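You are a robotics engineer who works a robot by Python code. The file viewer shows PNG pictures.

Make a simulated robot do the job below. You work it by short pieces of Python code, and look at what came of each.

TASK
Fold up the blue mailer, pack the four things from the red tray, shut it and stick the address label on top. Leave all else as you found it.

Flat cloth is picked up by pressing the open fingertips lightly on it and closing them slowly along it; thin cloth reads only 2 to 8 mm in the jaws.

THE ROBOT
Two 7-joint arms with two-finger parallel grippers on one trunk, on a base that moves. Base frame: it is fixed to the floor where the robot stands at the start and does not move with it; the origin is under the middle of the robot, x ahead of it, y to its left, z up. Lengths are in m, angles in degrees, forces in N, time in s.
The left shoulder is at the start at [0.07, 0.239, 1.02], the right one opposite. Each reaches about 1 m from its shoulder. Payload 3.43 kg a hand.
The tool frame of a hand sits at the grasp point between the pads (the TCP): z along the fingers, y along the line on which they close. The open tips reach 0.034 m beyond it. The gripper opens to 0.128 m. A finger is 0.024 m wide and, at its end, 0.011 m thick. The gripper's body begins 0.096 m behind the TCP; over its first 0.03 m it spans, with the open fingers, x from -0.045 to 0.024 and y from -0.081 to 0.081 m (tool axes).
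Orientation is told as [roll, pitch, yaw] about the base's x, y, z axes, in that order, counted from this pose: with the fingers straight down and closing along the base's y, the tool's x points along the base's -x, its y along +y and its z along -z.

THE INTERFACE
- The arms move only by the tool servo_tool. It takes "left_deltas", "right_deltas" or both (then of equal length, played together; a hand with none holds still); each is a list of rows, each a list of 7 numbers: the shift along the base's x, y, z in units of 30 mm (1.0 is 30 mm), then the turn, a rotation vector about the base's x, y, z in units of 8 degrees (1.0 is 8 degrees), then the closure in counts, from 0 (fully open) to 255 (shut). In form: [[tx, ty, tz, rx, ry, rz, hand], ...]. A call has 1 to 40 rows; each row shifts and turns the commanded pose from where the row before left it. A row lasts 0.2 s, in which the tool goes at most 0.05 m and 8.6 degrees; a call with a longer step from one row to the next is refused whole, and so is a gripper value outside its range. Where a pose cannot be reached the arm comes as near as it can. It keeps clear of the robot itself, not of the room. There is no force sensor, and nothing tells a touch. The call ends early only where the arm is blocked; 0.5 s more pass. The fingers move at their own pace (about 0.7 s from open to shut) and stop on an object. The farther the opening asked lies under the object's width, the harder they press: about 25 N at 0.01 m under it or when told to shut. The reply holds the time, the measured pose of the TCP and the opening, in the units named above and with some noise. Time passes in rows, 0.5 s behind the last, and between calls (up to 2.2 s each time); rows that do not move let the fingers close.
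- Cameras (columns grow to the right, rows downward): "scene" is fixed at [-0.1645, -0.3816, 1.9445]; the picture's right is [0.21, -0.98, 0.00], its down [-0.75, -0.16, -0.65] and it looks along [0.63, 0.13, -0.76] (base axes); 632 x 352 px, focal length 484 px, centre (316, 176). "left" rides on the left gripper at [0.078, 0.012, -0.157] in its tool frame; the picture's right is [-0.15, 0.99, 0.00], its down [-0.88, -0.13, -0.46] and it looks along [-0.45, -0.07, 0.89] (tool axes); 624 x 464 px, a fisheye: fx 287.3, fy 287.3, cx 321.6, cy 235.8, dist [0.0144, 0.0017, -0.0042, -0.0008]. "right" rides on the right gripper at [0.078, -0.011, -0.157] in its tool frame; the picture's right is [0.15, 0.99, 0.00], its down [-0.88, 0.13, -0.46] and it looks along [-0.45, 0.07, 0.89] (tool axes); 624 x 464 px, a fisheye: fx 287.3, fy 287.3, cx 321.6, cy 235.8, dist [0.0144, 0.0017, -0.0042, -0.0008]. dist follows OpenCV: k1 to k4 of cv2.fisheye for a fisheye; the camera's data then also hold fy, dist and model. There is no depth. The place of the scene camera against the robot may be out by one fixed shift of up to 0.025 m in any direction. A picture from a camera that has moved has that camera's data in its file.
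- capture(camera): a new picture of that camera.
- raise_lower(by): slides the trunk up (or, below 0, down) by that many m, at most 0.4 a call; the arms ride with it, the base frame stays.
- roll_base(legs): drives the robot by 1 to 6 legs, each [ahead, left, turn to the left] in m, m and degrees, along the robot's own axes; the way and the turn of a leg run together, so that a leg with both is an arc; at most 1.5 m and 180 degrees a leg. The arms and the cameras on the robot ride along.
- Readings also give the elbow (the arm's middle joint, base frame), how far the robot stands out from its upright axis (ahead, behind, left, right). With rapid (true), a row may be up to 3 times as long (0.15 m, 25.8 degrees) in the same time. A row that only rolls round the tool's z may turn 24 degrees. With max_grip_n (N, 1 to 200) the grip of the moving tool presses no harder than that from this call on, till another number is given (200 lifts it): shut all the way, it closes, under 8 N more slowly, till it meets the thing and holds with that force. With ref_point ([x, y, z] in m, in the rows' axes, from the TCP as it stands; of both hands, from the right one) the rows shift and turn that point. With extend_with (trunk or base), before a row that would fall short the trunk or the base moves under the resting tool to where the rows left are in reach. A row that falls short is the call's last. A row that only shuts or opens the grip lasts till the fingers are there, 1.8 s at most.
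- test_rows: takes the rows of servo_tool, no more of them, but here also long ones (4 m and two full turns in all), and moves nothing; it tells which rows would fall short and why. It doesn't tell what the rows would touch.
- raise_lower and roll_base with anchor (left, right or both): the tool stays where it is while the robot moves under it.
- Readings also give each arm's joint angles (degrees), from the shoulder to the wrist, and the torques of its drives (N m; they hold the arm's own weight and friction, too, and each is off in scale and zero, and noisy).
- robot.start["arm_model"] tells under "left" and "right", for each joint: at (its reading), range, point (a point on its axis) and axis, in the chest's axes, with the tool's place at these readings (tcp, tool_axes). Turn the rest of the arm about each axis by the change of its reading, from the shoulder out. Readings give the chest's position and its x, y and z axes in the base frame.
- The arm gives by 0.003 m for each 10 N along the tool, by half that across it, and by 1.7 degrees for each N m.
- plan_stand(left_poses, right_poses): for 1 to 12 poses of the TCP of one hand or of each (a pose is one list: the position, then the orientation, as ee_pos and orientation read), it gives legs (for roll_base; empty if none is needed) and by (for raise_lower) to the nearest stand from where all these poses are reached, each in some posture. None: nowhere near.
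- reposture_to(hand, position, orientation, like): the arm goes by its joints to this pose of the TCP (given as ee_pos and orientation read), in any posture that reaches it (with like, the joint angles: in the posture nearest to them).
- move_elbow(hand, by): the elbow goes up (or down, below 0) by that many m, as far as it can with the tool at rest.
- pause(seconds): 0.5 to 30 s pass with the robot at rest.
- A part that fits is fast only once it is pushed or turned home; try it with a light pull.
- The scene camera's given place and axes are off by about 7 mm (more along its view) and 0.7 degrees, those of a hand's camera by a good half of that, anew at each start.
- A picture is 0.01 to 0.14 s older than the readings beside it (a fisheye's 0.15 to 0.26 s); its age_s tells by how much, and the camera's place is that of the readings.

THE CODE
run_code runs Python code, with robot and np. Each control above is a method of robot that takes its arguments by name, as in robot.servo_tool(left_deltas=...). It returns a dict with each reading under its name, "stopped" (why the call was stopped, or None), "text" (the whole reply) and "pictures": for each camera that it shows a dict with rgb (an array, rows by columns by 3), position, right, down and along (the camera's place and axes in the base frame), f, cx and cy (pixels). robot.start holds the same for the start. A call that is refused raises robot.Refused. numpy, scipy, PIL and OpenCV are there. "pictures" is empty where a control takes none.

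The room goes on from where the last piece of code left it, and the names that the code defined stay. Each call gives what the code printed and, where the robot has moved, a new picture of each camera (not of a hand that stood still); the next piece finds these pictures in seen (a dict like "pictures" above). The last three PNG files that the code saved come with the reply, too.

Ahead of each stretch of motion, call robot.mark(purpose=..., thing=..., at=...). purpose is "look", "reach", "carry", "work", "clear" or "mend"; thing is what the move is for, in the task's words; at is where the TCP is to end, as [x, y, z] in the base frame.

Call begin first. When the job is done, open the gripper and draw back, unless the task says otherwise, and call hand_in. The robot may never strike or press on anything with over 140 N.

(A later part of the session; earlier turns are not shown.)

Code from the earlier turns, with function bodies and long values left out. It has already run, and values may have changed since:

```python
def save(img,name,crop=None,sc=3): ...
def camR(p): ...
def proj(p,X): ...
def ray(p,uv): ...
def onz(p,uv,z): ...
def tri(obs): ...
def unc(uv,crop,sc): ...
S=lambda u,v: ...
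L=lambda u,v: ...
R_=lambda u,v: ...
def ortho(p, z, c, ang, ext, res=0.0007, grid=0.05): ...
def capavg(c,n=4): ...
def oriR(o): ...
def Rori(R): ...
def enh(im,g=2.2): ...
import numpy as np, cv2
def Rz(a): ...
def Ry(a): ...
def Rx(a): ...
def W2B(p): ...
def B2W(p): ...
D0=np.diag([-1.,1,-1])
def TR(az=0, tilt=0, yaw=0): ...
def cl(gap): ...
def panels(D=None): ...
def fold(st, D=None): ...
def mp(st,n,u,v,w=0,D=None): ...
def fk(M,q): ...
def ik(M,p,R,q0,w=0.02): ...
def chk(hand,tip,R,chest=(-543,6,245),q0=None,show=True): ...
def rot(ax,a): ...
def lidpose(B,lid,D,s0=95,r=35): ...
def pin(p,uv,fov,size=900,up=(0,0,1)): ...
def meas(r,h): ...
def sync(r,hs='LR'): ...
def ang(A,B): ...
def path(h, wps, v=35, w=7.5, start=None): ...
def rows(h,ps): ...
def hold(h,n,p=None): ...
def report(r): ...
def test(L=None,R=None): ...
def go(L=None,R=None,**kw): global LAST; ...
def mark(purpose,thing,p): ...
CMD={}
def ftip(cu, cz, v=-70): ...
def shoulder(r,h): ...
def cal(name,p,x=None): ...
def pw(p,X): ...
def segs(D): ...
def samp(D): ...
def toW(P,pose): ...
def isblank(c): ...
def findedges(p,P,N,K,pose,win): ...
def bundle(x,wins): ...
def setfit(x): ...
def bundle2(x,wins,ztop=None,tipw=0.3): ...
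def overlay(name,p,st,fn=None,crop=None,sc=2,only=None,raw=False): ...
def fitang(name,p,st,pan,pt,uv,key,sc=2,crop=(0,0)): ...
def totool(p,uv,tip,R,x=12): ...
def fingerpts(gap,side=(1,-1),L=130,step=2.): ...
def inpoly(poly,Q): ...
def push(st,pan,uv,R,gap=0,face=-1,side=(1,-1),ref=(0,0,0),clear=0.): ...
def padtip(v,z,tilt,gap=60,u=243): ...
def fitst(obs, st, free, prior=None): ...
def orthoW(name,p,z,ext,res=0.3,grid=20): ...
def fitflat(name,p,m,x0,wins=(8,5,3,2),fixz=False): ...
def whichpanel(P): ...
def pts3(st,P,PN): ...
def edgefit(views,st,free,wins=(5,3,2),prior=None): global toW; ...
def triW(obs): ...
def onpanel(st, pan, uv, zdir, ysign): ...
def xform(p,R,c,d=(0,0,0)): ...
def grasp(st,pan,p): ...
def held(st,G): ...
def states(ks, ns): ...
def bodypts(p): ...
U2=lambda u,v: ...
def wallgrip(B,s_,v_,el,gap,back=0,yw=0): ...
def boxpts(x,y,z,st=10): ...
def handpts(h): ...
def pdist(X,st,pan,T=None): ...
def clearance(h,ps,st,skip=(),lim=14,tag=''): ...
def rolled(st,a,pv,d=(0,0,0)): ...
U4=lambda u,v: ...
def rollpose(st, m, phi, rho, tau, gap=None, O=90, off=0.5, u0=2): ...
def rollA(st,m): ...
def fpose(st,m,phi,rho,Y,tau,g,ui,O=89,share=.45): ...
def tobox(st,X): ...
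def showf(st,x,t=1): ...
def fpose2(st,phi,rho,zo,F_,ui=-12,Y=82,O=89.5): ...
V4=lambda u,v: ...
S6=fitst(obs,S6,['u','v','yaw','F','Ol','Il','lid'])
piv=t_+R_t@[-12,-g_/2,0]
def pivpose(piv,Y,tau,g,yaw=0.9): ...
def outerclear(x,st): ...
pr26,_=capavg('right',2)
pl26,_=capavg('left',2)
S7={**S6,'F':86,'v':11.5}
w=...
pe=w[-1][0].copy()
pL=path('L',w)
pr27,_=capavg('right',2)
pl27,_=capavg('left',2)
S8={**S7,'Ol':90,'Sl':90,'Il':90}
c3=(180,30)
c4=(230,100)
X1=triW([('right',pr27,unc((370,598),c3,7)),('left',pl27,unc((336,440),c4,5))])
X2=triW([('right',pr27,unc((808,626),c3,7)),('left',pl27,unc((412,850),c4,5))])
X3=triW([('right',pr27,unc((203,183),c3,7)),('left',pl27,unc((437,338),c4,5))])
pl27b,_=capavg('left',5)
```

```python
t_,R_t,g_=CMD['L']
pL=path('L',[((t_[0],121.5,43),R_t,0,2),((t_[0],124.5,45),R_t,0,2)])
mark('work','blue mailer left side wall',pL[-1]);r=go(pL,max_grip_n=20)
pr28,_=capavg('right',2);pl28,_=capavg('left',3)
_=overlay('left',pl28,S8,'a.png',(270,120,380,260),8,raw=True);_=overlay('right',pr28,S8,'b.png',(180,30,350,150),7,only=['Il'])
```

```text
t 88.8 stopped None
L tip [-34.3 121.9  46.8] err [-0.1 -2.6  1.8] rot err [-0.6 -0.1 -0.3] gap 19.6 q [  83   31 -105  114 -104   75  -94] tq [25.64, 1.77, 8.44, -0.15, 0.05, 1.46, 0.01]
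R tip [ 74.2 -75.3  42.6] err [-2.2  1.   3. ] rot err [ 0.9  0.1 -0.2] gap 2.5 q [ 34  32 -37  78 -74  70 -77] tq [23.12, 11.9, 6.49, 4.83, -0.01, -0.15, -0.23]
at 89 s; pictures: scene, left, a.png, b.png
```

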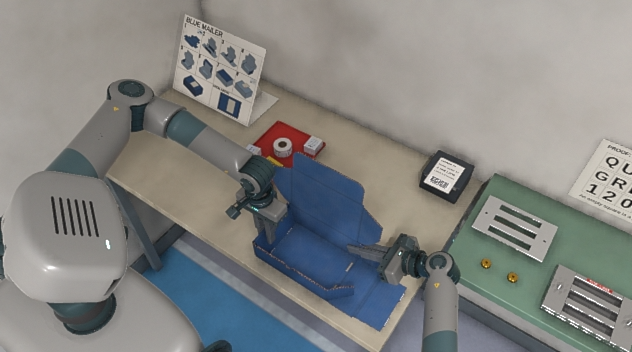

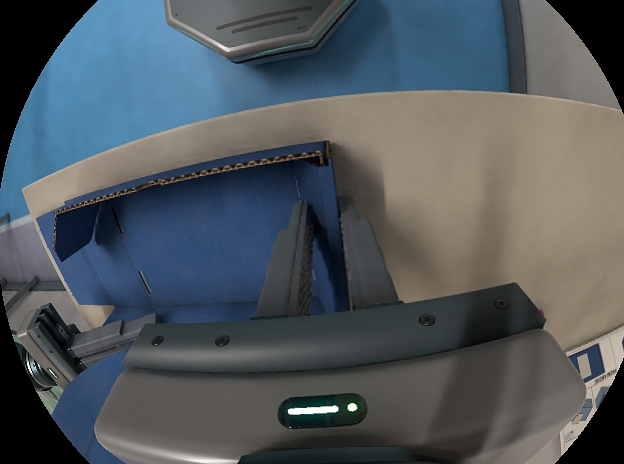

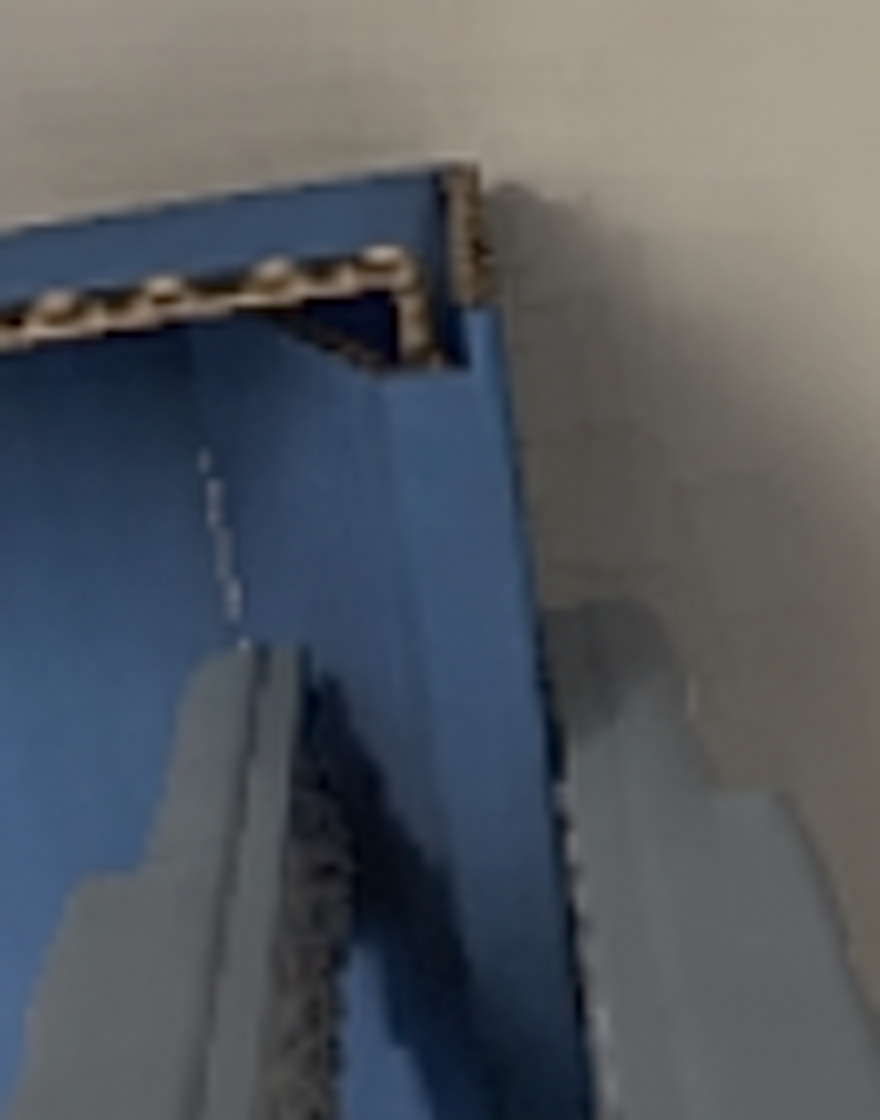

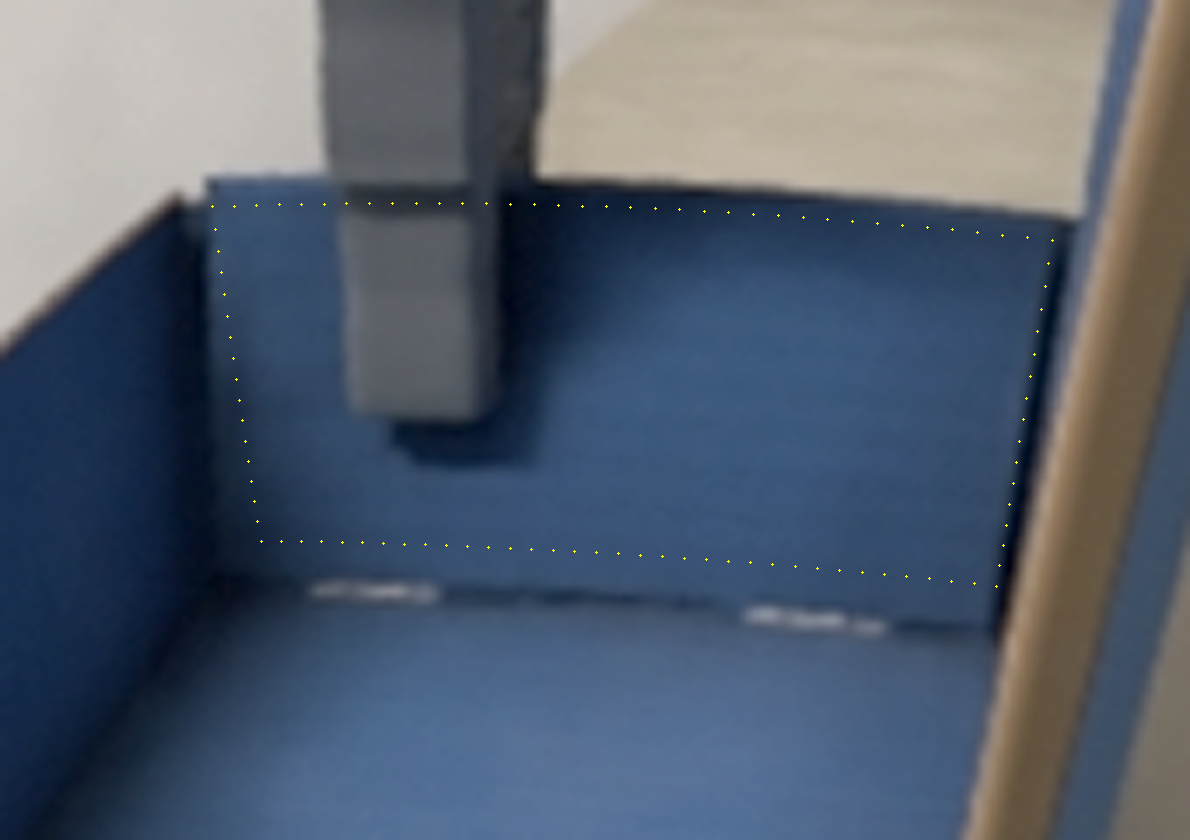

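```python
RV=Rz(S7['yaw'])@D0
def foot(vin,z,u0=-20,vo=119.9,st=None,t=1):
    st=st or S7; X=mp(st,'base',u0,t*(vin+vo)/2);X[2]=z;return (X,Rz(st['yaw'])@D0,vo-vin)
S7['v']=10.5
w=[foot(88,43,-29,120.5)+(2,),foot(77,21,-22,120.5)+(3,),foot(86,14.5)+(1.5,),foot(100,14.5)+(2,),foot(110,14.5)[:2]+(0,2)]
for x in w: print(np.round(x[0],1),x[2])
pL=path('L',w);pL+=hold('L',1,pL[-1])
mark('work','blue mailer left side wall',pL[-1]);r=go(pL,max_grip_n=200)
pr29,_=capavg('right',2);pl29,_=capavg('left',3)
_=overlay('left',pl29,S8,'a.png',(270,120,380,260),8,raw=True);_=overlay('right',pr29,S8,'b.png',(180,30,350,150),7,only=['Il'])
```

```text
[-34.1 114.3  43. ] 32.5
[-27.  108.9  21. ] 43.5
[-25.  113.2  14.5] 33.900000000000006
[-25.1 120.2  14.5] 19.900000000000006
[-25.2 125.2  14.5] 0
t 91.8 stopped None
L tip [-26.6 123.4  18.6] err [-1.4 -1.7  4.1] rot err [-0.2 -0.  -0.1] gap 8.6 q [  80   30 -106  111 -106   74  -96] tq [22.99, -1.44, 8.64, 0.25, -0.19, -0.23, 0.08]
R tip [ 76.1 -78.1  41.5] err [-0.3 -1.8  1.9] rot err [ 0.4  0.  -0.1] gap 2.5 q [ 34  32 -37  78 -74  71 -77] tq [22.22, 8.79, 5.66, 6.81, 0.98, 0.18, -0.35]
at 92 s; pictures: scene, left, a.png, b.png
```

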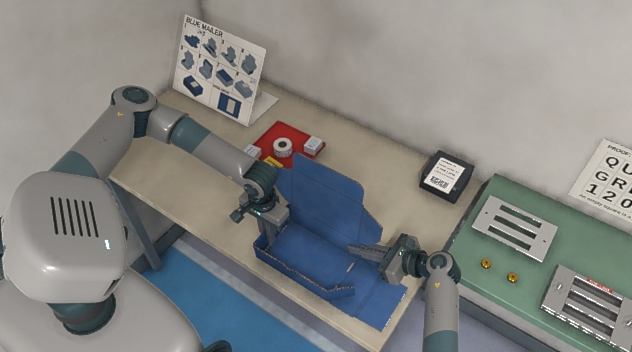

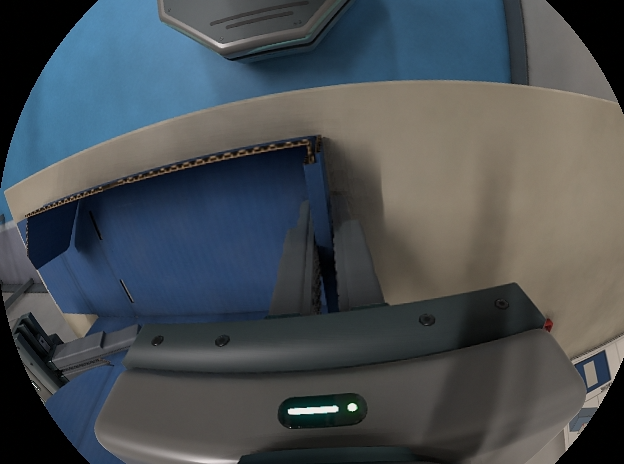

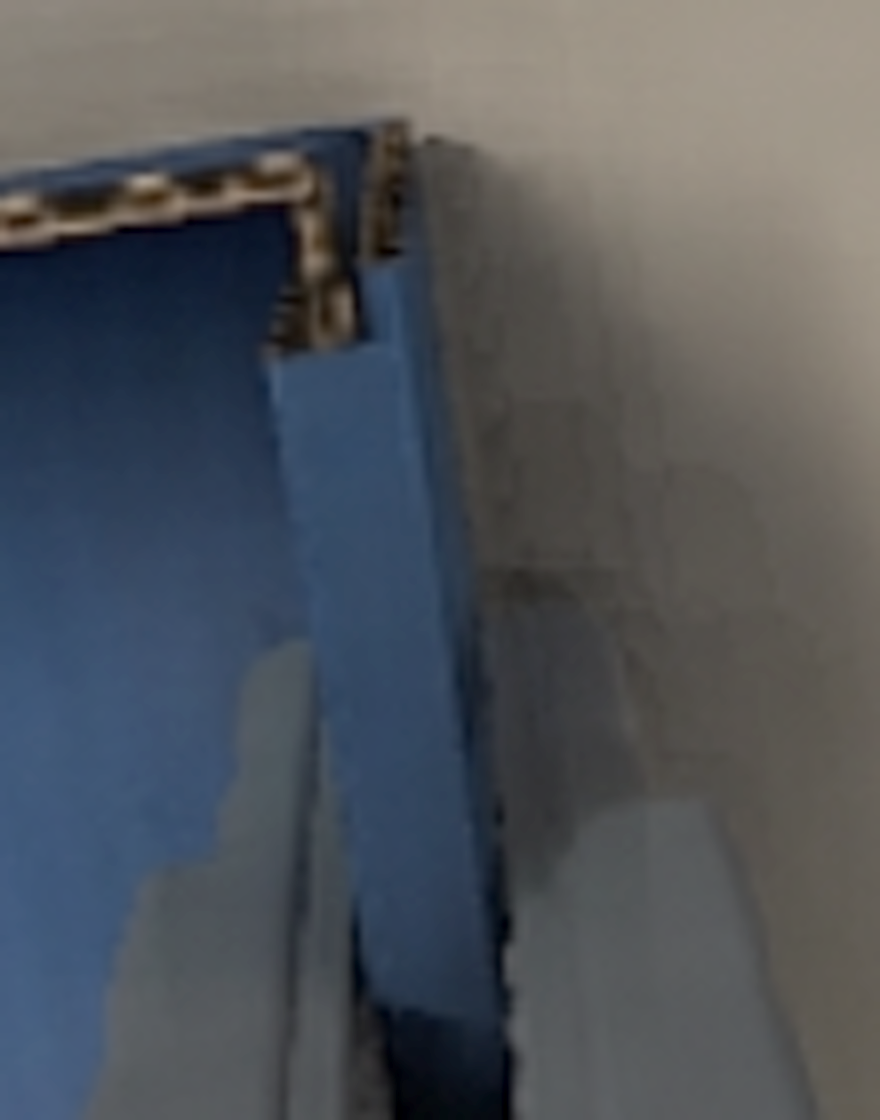

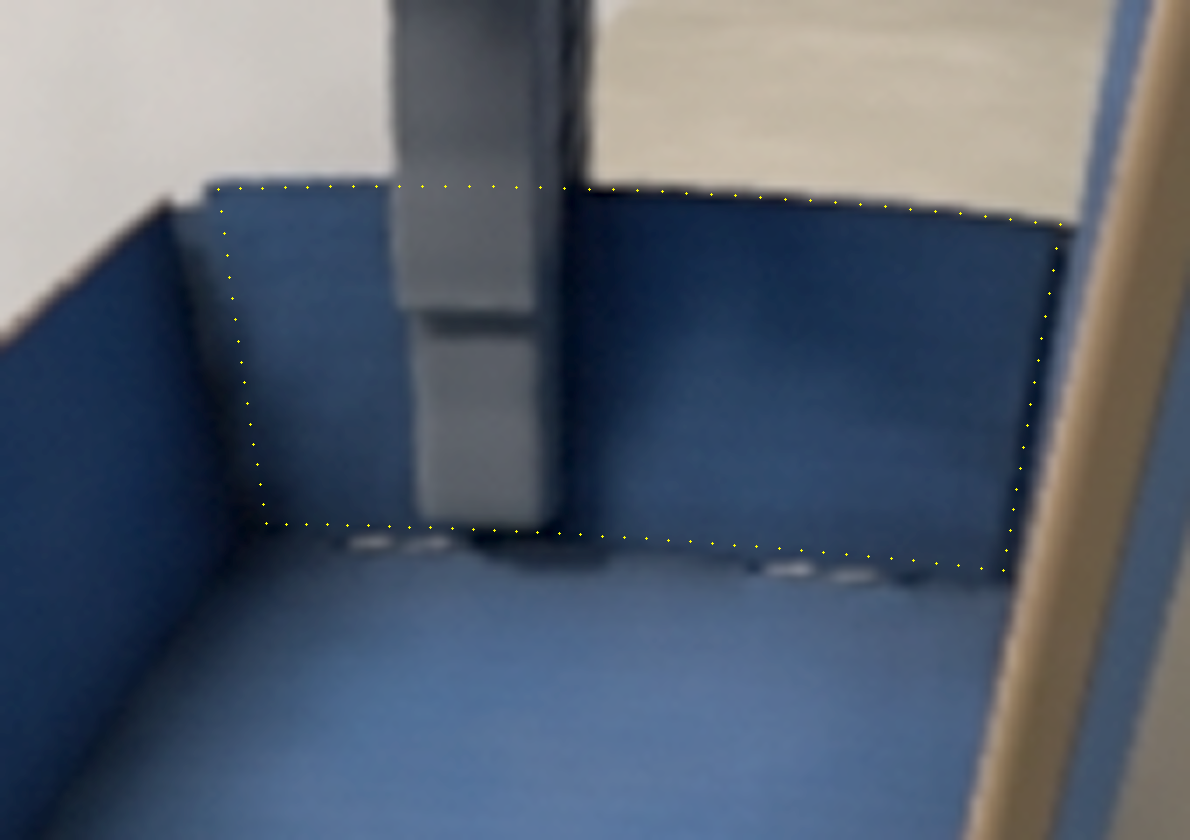

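```python
obs=[('right',pr29,'Il',(-41,273),unc((398,543),c3,7)),('right',pr29,'Il',(41,273),unc((822,572),c3,7)),('right',pr29,'F',(-149.1,115),unc((168,200),c3,7)),('left',pl29,'F',(-149.1,115),unc((305,172),(270,120),8)),('left',pl29,'F',(-149.1,-115),(26,217)),('left',pl29,'Fr',(-79.4,-187.2),(70,251)),('left',pl29,'Fr',(-132,-187.2),(37,269)),('left',pl29,'base',(-41,-113,1.4),(96,225)),('left',pl29,'base',(41,-113,1.4),(127,291)),('left',pl29,'Ol',(-76.4,118.3),unc((398,125),(270,120),8))]
S8=fitst(obs,{**S8,'F':84,'Fl':90,'Bl':90,'Fr':49,'Br':0,'z':6.9},['u','v','yaw','F','Fr'])
S8.update(B=88,lid=-3,Dr=6)
Rh=CMD['R'][1]
w=[(None,None,26,1)]
w.append((push(S8,'Br',(76.4+31,-163),Rh,26,side=(1,),ref=(0,18,0),clear=3),Rh,26,2.5))
for ph in (30,60,90,120,143,160):
    w.append((push({**S8,'Br':ph},'Br',(76.4+31,-163),Rh,26,side=(1,),ref=(0,18,0)),Rh,26,1.3))
for x in w[1:]: print(np.round(tobox(S8,x[0])))
pA=path('R',w)
clearance('R',pA[3:],S8,['Br'],tag='A')
wb=[(w[-2][0],Rh,22,1),(w[-3][0],Rh,14,1),(w[-4][0]+[0,-4,0],Rh,4,1),(mp(S8,'base',5,-160)+[0,0,33],Rh,0,1.3),(mp(S8,'base',-25,-181)+[0,0,33],Rh,0,1.2),(push(S8,'Fr',(-76.4-31,-163),Rh,clear=4),Rh,0,1.3)]
pB=path('R',wb,start=pA[-1]);clearance('R',pB,{**S8,'Br':83},['Br'],tag='B')
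wf=[(push({**S8,'Fr':ph},'Fr',(-76.4-31,-163),Rh),Rh,0,1.2) for ph in (70,95,120,143,160)]
for x in wf: print(np.round(tobox(S8,x[0])))
pC=path('R',wf,start=pB[-1]);clearance('R',pC,{**S8,'Br':83},['Fr'],tag='C')
test(None,pA+pB+pC)
```

```text
{'u': -3.4, 'v': 10.5, 'yaw': 0.8, 'F': 84.9, 'Fr': 48.8} [ 2.2  0.3  2.8  0.1  1.2 -0.4  1.  -0.9 -1.6  0.4 -0.3 -1.2  0.   3.3 -2.9  0.3 -1.5  1.4 -0.4 -1.3]
[  69. -163.   38.]
[  42. -161.   39.]
[  22. -146.   40.]
[  12. -121.   40.]
[ 14. -98.  40.]
[ 24. -82.  40.]
[ 36. -73.  39.]
A {('fing', 'Fr'): (8, 4), ('fing', 'B'): (12, 8)}
B {('fing', 'Fr'): (4, 6)}
[ -38. -141.   41.]
[ -31. -118.   42.]
[ -33. -100.   42.]
[-41. -84.  41.]
[-52. -74.  40.]
C {('fing', 'F'): (13, 5)}
25 rows: every row is in reach
at 92 s; pictures: scene
```

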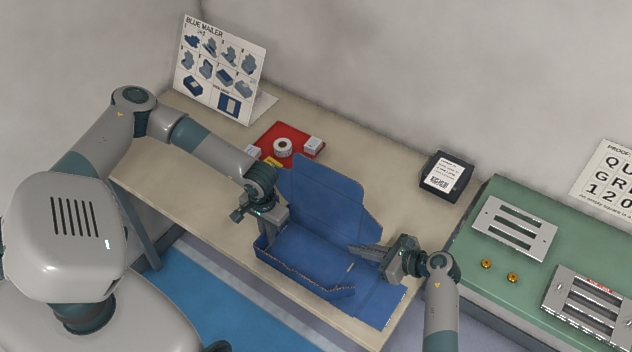

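```python
import inspect
ps_,r=capavg('scene',4); pl_,r=capavg('left',3); pr_,r=capavg('right',3)
overlay('scene',ps_,S8,'/tmp/s.png',sc=2)
overlay('left',pl_,S8,'/tmp/l.png',sc=2)
overlay('right',pr_,S8,'/tmp/r.png',sc=2)
def showp(ps):
    for p in ps:
        print(np.round(p[0],1), 'z',np.round(p[1][:,2],2),'y',np.round(p[1][:,1],2),'g',round(p[2],1))
for n,p in (('A',pA),('B',pB),('C',pC)):
    print(n); showp(p)
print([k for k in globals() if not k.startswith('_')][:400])
```

```text
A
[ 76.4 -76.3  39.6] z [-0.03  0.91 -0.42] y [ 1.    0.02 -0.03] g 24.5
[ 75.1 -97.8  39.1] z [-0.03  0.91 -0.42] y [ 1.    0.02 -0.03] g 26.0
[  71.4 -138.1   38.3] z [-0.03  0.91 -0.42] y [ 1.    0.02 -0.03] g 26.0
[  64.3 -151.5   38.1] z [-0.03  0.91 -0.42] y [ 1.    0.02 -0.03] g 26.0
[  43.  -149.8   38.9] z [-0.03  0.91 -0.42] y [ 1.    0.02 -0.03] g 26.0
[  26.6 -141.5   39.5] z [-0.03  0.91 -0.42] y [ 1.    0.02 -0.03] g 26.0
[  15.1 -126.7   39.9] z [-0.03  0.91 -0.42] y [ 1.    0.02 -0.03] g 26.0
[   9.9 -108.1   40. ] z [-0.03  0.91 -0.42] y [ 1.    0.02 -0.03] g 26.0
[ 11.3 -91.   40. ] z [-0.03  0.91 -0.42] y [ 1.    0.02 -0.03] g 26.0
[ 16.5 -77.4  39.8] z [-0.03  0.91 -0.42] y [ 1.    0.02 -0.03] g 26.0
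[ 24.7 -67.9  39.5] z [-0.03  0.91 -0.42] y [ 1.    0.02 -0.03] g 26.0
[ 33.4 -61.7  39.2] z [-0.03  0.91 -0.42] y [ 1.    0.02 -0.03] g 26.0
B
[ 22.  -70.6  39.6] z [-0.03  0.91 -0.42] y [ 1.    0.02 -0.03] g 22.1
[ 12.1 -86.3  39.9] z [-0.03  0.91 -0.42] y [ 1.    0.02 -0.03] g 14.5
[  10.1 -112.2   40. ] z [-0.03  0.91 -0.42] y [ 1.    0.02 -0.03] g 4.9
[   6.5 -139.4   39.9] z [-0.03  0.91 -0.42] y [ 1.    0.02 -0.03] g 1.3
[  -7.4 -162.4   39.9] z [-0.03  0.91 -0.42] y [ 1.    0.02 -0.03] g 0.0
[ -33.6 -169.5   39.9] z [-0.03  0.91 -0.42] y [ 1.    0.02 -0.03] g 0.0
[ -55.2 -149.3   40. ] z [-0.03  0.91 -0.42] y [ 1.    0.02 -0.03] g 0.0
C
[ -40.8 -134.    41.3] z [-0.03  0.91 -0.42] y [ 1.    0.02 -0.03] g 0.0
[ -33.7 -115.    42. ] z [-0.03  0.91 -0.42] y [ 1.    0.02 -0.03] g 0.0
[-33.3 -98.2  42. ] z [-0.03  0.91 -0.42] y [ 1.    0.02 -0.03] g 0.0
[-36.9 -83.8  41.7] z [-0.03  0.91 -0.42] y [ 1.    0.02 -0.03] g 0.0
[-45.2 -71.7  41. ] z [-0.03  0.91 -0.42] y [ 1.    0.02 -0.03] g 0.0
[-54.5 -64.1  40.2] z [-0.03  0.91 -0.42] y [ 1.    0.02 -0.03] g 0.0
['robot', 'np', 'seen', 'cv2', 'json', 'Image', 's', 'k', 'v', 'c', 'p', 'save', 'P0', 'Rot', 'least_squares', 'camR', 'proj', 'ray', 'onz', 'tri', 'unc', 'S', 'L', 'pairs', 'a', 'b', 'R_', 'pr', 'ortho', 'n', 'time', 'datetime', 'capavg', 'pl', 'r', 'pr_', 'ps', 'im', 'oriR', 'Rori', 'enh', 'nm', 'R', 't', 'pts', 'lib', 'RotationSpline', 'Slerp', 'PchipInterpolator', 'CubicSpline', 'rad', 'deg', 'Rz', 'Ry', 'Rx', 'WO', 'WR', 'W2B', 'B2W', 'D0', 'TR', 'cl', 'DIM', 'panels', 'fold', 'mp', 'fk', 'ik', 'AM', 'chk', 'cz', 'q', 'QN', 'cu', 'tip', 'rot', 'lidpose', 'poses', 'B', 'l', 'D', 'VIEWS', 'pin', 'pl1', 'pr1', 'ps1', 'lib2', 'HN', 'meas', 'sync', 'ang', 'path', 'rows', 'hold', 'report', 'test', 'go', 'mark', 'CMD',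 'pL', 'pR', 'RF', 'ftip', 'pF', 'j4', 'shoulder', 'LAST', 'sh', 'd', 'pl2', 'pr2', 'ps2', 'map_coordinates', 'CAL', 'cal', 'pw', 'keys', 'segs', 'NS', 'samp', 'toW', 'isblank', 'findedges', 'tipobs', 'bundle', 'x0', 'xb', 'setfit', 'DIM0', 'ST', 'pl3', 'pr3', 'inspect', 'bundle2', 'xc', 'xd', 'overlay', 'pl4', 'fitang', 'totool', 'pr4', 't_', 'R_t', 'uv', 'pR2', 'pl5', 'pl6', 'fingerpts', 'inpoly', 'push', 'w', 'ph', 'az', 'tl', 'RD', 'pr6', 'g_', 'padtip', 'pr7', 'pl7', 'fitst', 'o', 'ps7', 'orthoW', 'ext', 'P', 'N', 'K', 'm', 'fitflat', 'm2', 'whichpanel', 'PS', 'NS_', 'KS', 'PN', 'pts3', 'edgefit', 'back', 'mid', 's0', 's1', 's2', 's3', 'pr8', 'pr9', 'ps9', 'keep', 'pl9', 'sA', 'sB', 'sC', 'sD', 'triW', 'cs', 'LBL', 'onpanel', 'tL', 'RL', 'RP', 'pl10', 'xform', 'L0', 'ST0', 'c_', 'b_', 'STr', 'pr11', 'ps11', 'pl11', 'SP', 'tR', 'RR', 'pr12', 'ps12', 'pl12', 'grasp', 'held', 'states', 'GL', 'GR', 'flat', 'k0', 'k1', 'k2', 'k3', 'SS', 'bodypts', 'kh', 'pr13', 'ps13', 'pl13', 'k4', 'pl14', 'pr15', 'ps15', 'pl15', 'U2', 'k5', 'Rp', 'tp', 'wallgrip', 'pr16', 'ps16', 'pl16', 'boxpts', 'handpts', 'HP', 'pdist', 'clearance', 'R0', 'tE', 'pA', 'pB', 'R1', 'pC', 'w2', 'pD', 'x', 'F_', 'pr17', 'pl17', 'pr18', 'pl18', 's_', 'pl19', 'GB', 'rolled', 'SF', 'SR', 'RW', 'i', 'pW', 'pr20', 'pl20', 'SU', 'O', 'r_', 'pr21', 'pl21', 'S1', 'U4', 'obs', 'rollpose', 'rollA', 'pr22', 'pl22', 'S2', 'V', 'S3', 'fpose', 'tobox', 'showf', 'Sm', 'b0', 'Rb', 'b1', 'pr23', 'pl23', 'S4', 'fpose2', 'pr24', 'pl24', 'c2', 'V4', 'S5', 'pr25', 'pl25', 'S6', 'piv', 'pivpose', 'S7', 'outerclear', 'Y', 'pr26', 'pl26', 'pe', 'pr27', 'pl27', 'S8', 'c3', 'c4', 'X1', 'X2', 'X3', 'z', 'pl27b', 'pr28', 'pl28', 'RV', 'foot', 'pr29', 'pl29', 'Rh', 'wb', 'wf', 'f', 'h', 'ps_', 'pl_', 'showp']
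at 92 s; pictures: s.png, l.png, r.png
```

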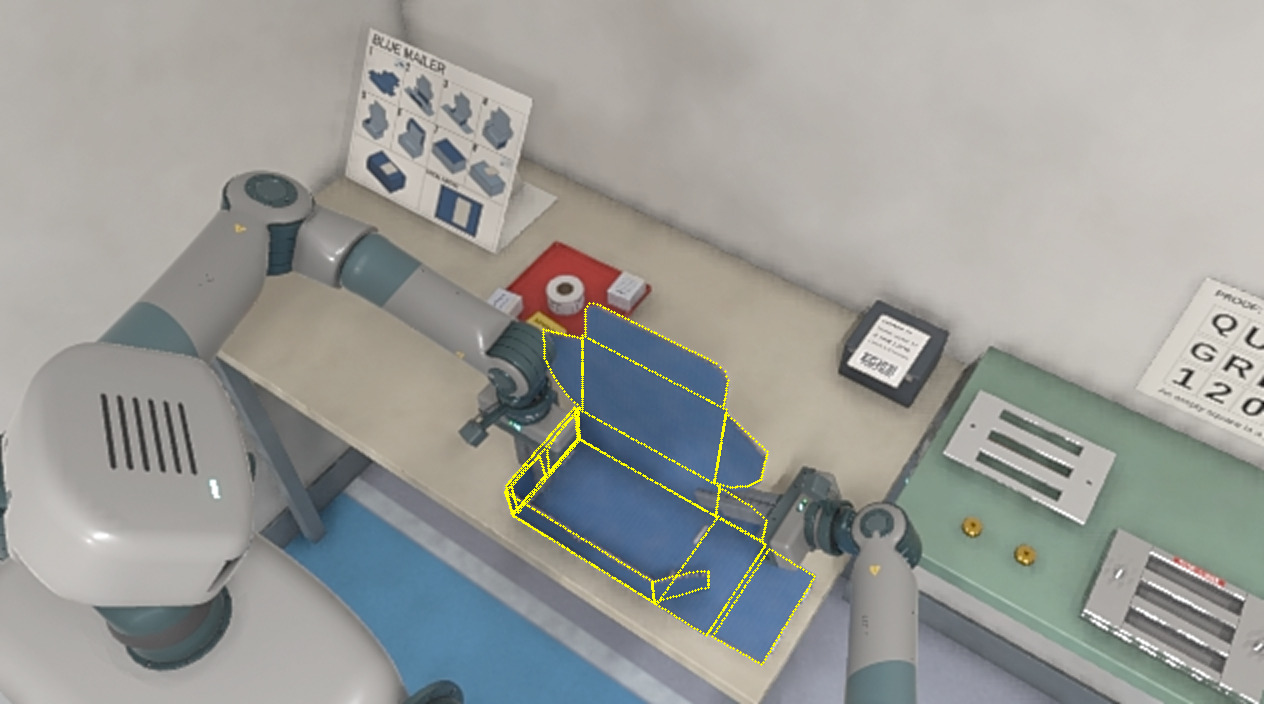

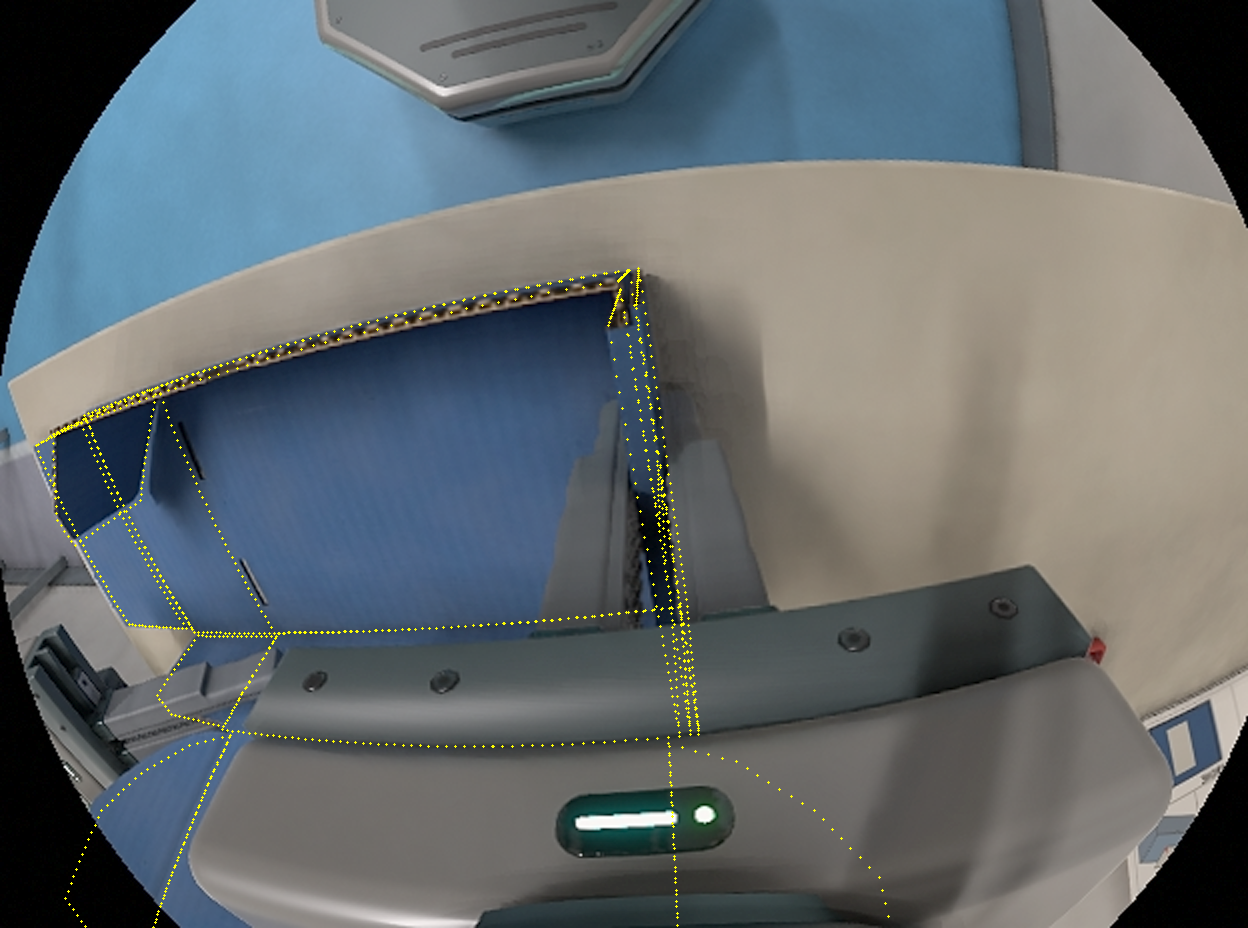

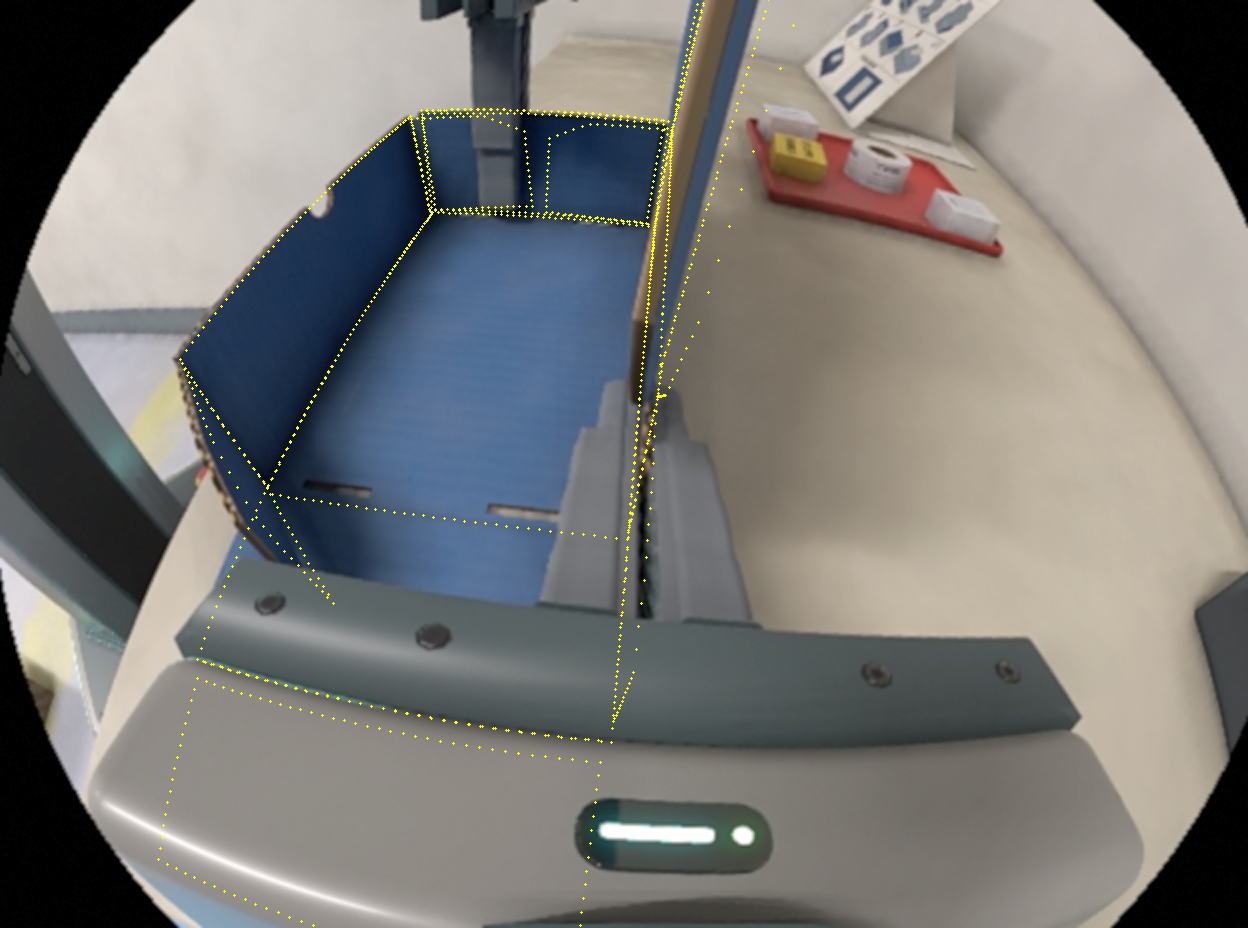

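```python
mark('work','blue mailer: right back ear',pA[-1])
r=go(None,pA)
pr_,r=capavg('right',2); pl_,r=capavg('left',2)
overlay('left',pl_,{**S8,'Br':160},'/tmp/l.png',sc=2)
overlay('right',pr_,{**S8,'Br':160},'/tmp/r.png',sc=2)
```

```text
t 95.4 stopped None
L tip [-26.1 123.6  18.4] err [-0.9 -1.6  3.9] rot err [-0.1 -0.   0.1] gap 8.8 q [  80   30 -106  111 -106   74  -96] tq [23.52, -1.37, 8.73, 0.16, 0.17, -0.31, -0.38]
R tip [ 33.5 -62.9  39.9] err [ 0.1 -1.2  0.7] rot err [ 0.1 -0.1 -0.1] gap 25.9 q [ 29  34 -38  88 -76  66 -73] tq [23.48, 8.83, 7.02, 9.01, 1.27, -0.7, -0.09]
at 96 s; pictures: scene, right, l.png, r.png
```

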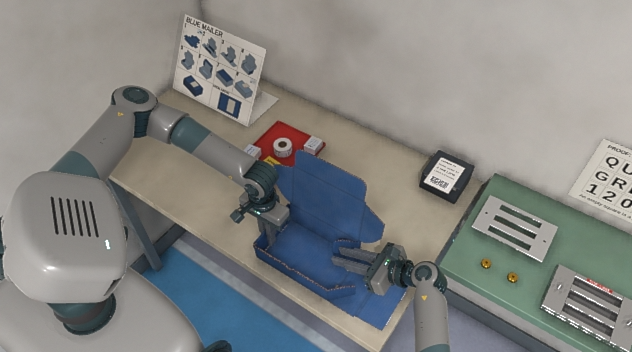

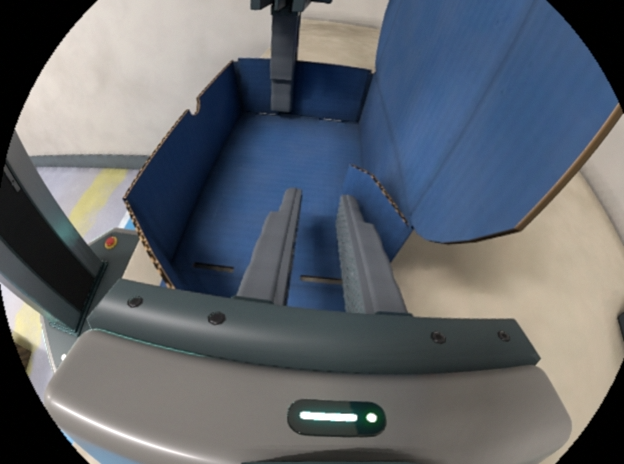

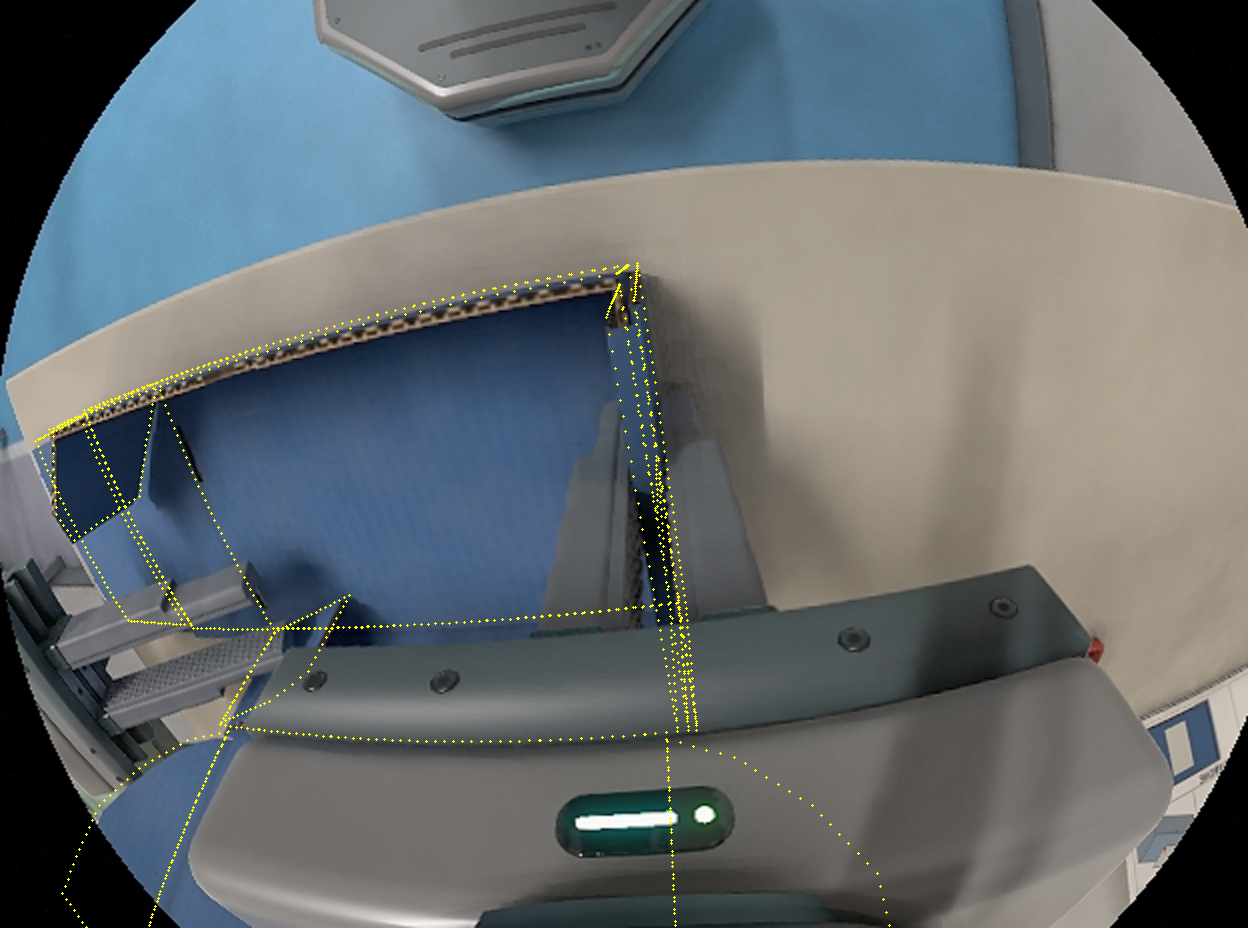

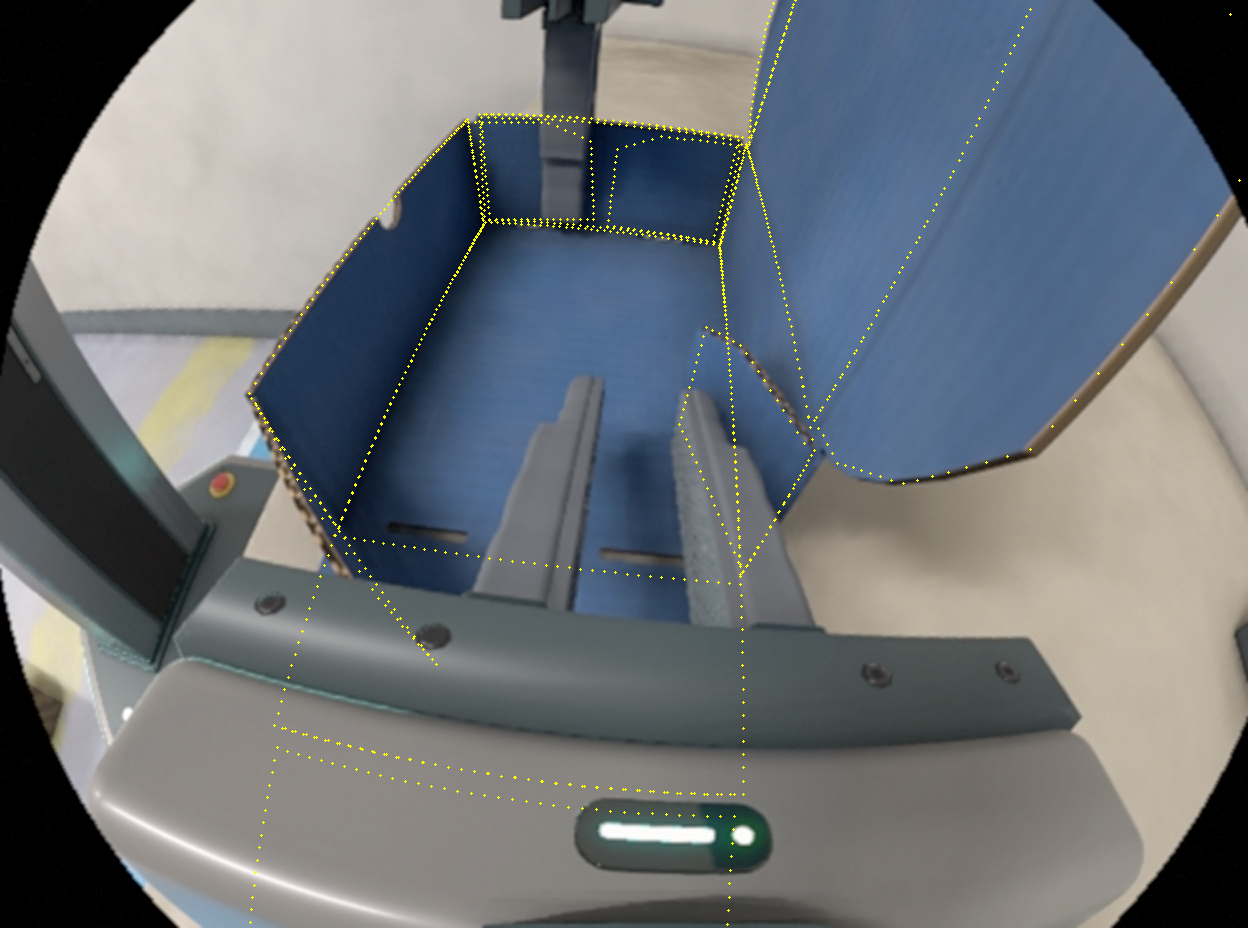

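```python
mark('reach','blue mailer: right front ear',pB[-1])
r=go(None,pB)
pr_,r=capavg('right',2); pl_,r=capavg('left',2)
S9={**S8,'Br':83,'B':86}
overlay('left',pl_,S9,'/tmp/l.png',sc=2)
overlay('right',pr_,S9,'/tmp/r.png',sc=2)
```

```text
t 97.8 stopped None
L tip [-27.  123.2  18.3] err [-1.7 -2.   3.8] rot err [-0.1  0.2 -0.3] gap 8.8 q [  81   30 -107  111 -105   73  -96] tq [24.34, -1.43, 9.52, -0.31, -0.14, -0.32, -0.13]
R tip [ -54.1 -149.3   40. ] err [ 1.1  0.  -0. ] rot err [ 0.1 -0.  -0.1] gap 0.0 q [ 16  47 -31 100 -69  65 -77] tq [17.64, 16.0, 6.9, 7.65, 1.31, -0.38, -0.07]
at 98 s; pictures: scene, right, l.png, r.png
```

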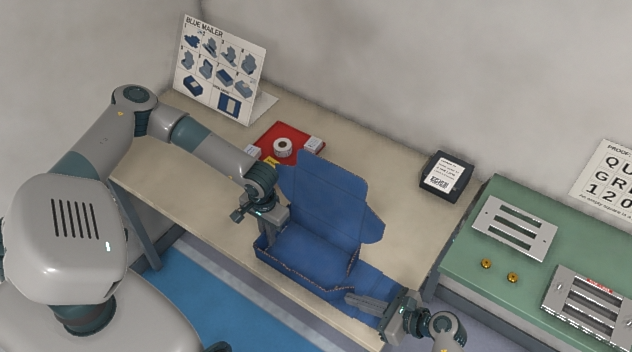

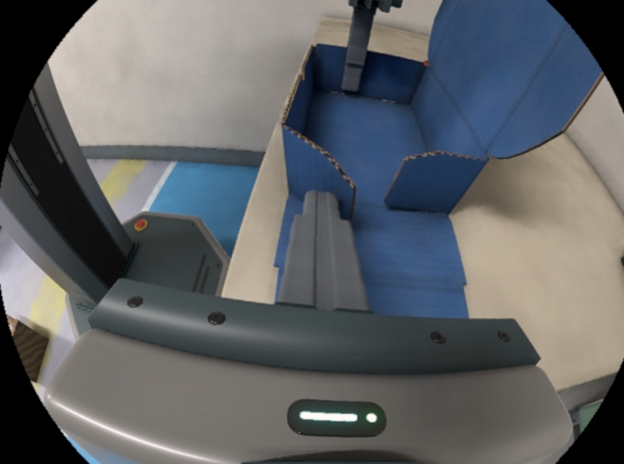

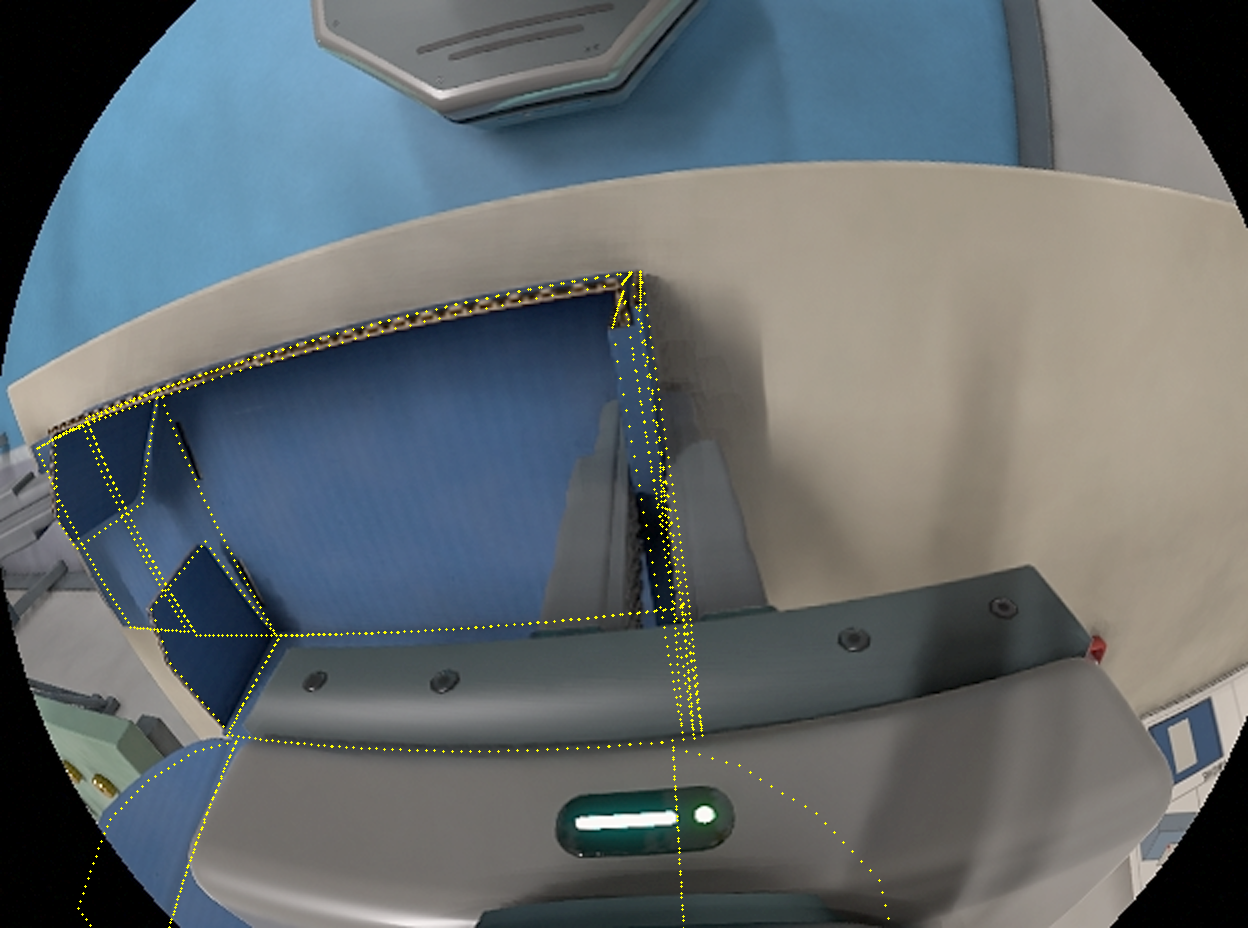

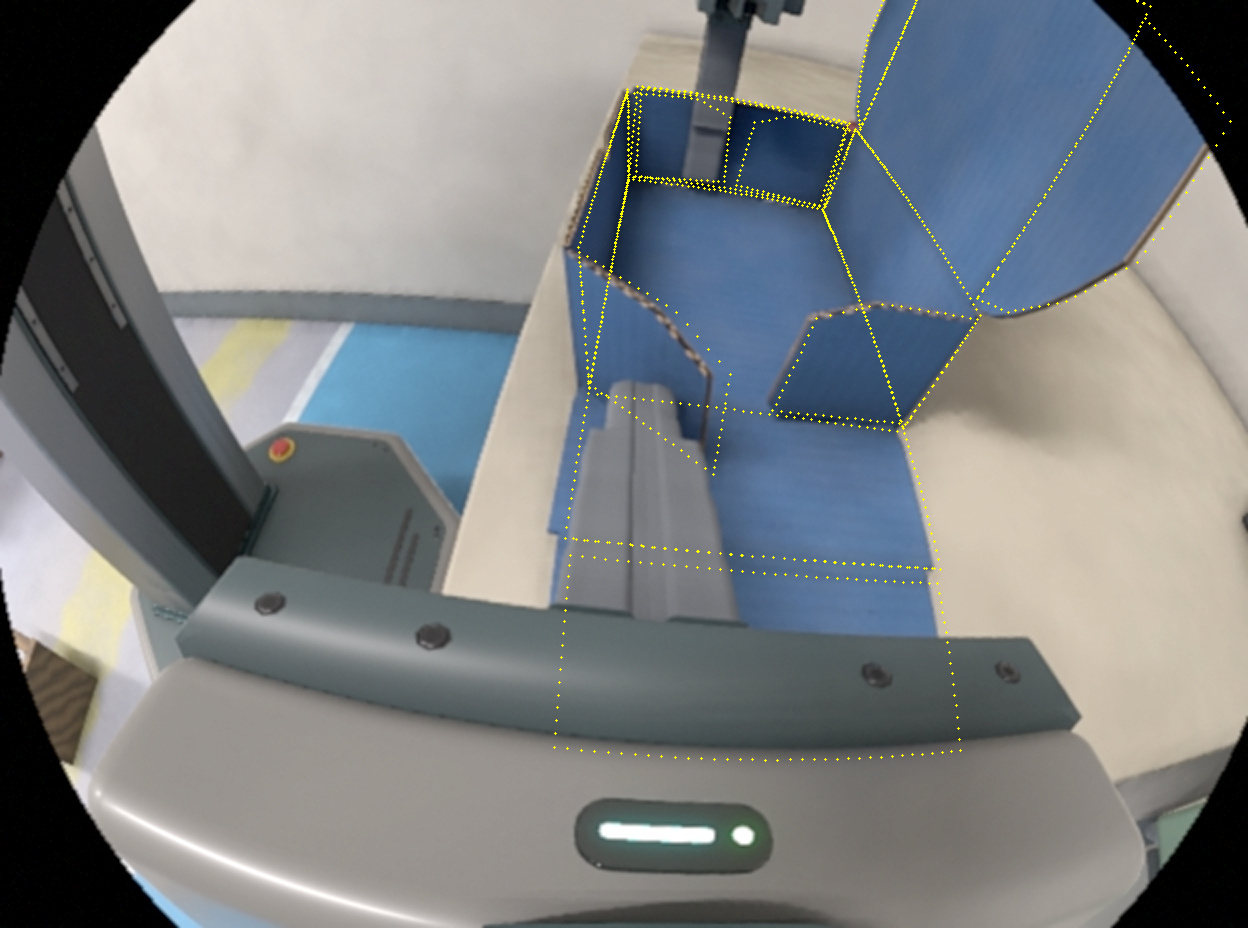

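```python
mark('work','blue mailer: right front ear',pC[-1])
r=go(None,pC)
pr30,r=capavg('right',3); pl30,r=capavg('left',3); ps30,r=capavg('scene',3)
S9={**S8,'Br':83,'B':86,'Fr':160}
overlay('left',pl30,S9,'/tmp/l.png',sc=2)
overlay('right',pr30,S9,'/tmp/r.png',sc=2)
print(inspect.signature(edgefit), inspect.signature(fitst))
```

```text
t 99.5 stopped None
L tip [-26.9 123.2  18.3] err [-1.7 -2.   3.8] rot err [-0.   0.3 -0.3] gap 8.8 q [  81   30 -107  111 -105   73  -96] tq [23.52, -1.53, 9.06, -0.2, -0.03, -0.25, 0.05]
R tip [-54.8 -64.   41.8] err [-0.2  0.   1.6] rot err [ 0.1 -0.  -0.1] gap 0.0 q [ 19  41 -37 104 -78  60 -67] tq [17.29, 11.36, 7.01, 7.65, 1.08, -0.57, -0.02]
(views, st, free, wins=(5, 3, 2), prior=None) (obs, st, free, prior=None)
at 100 s; pictures: scene, right, l.png, r.png
```

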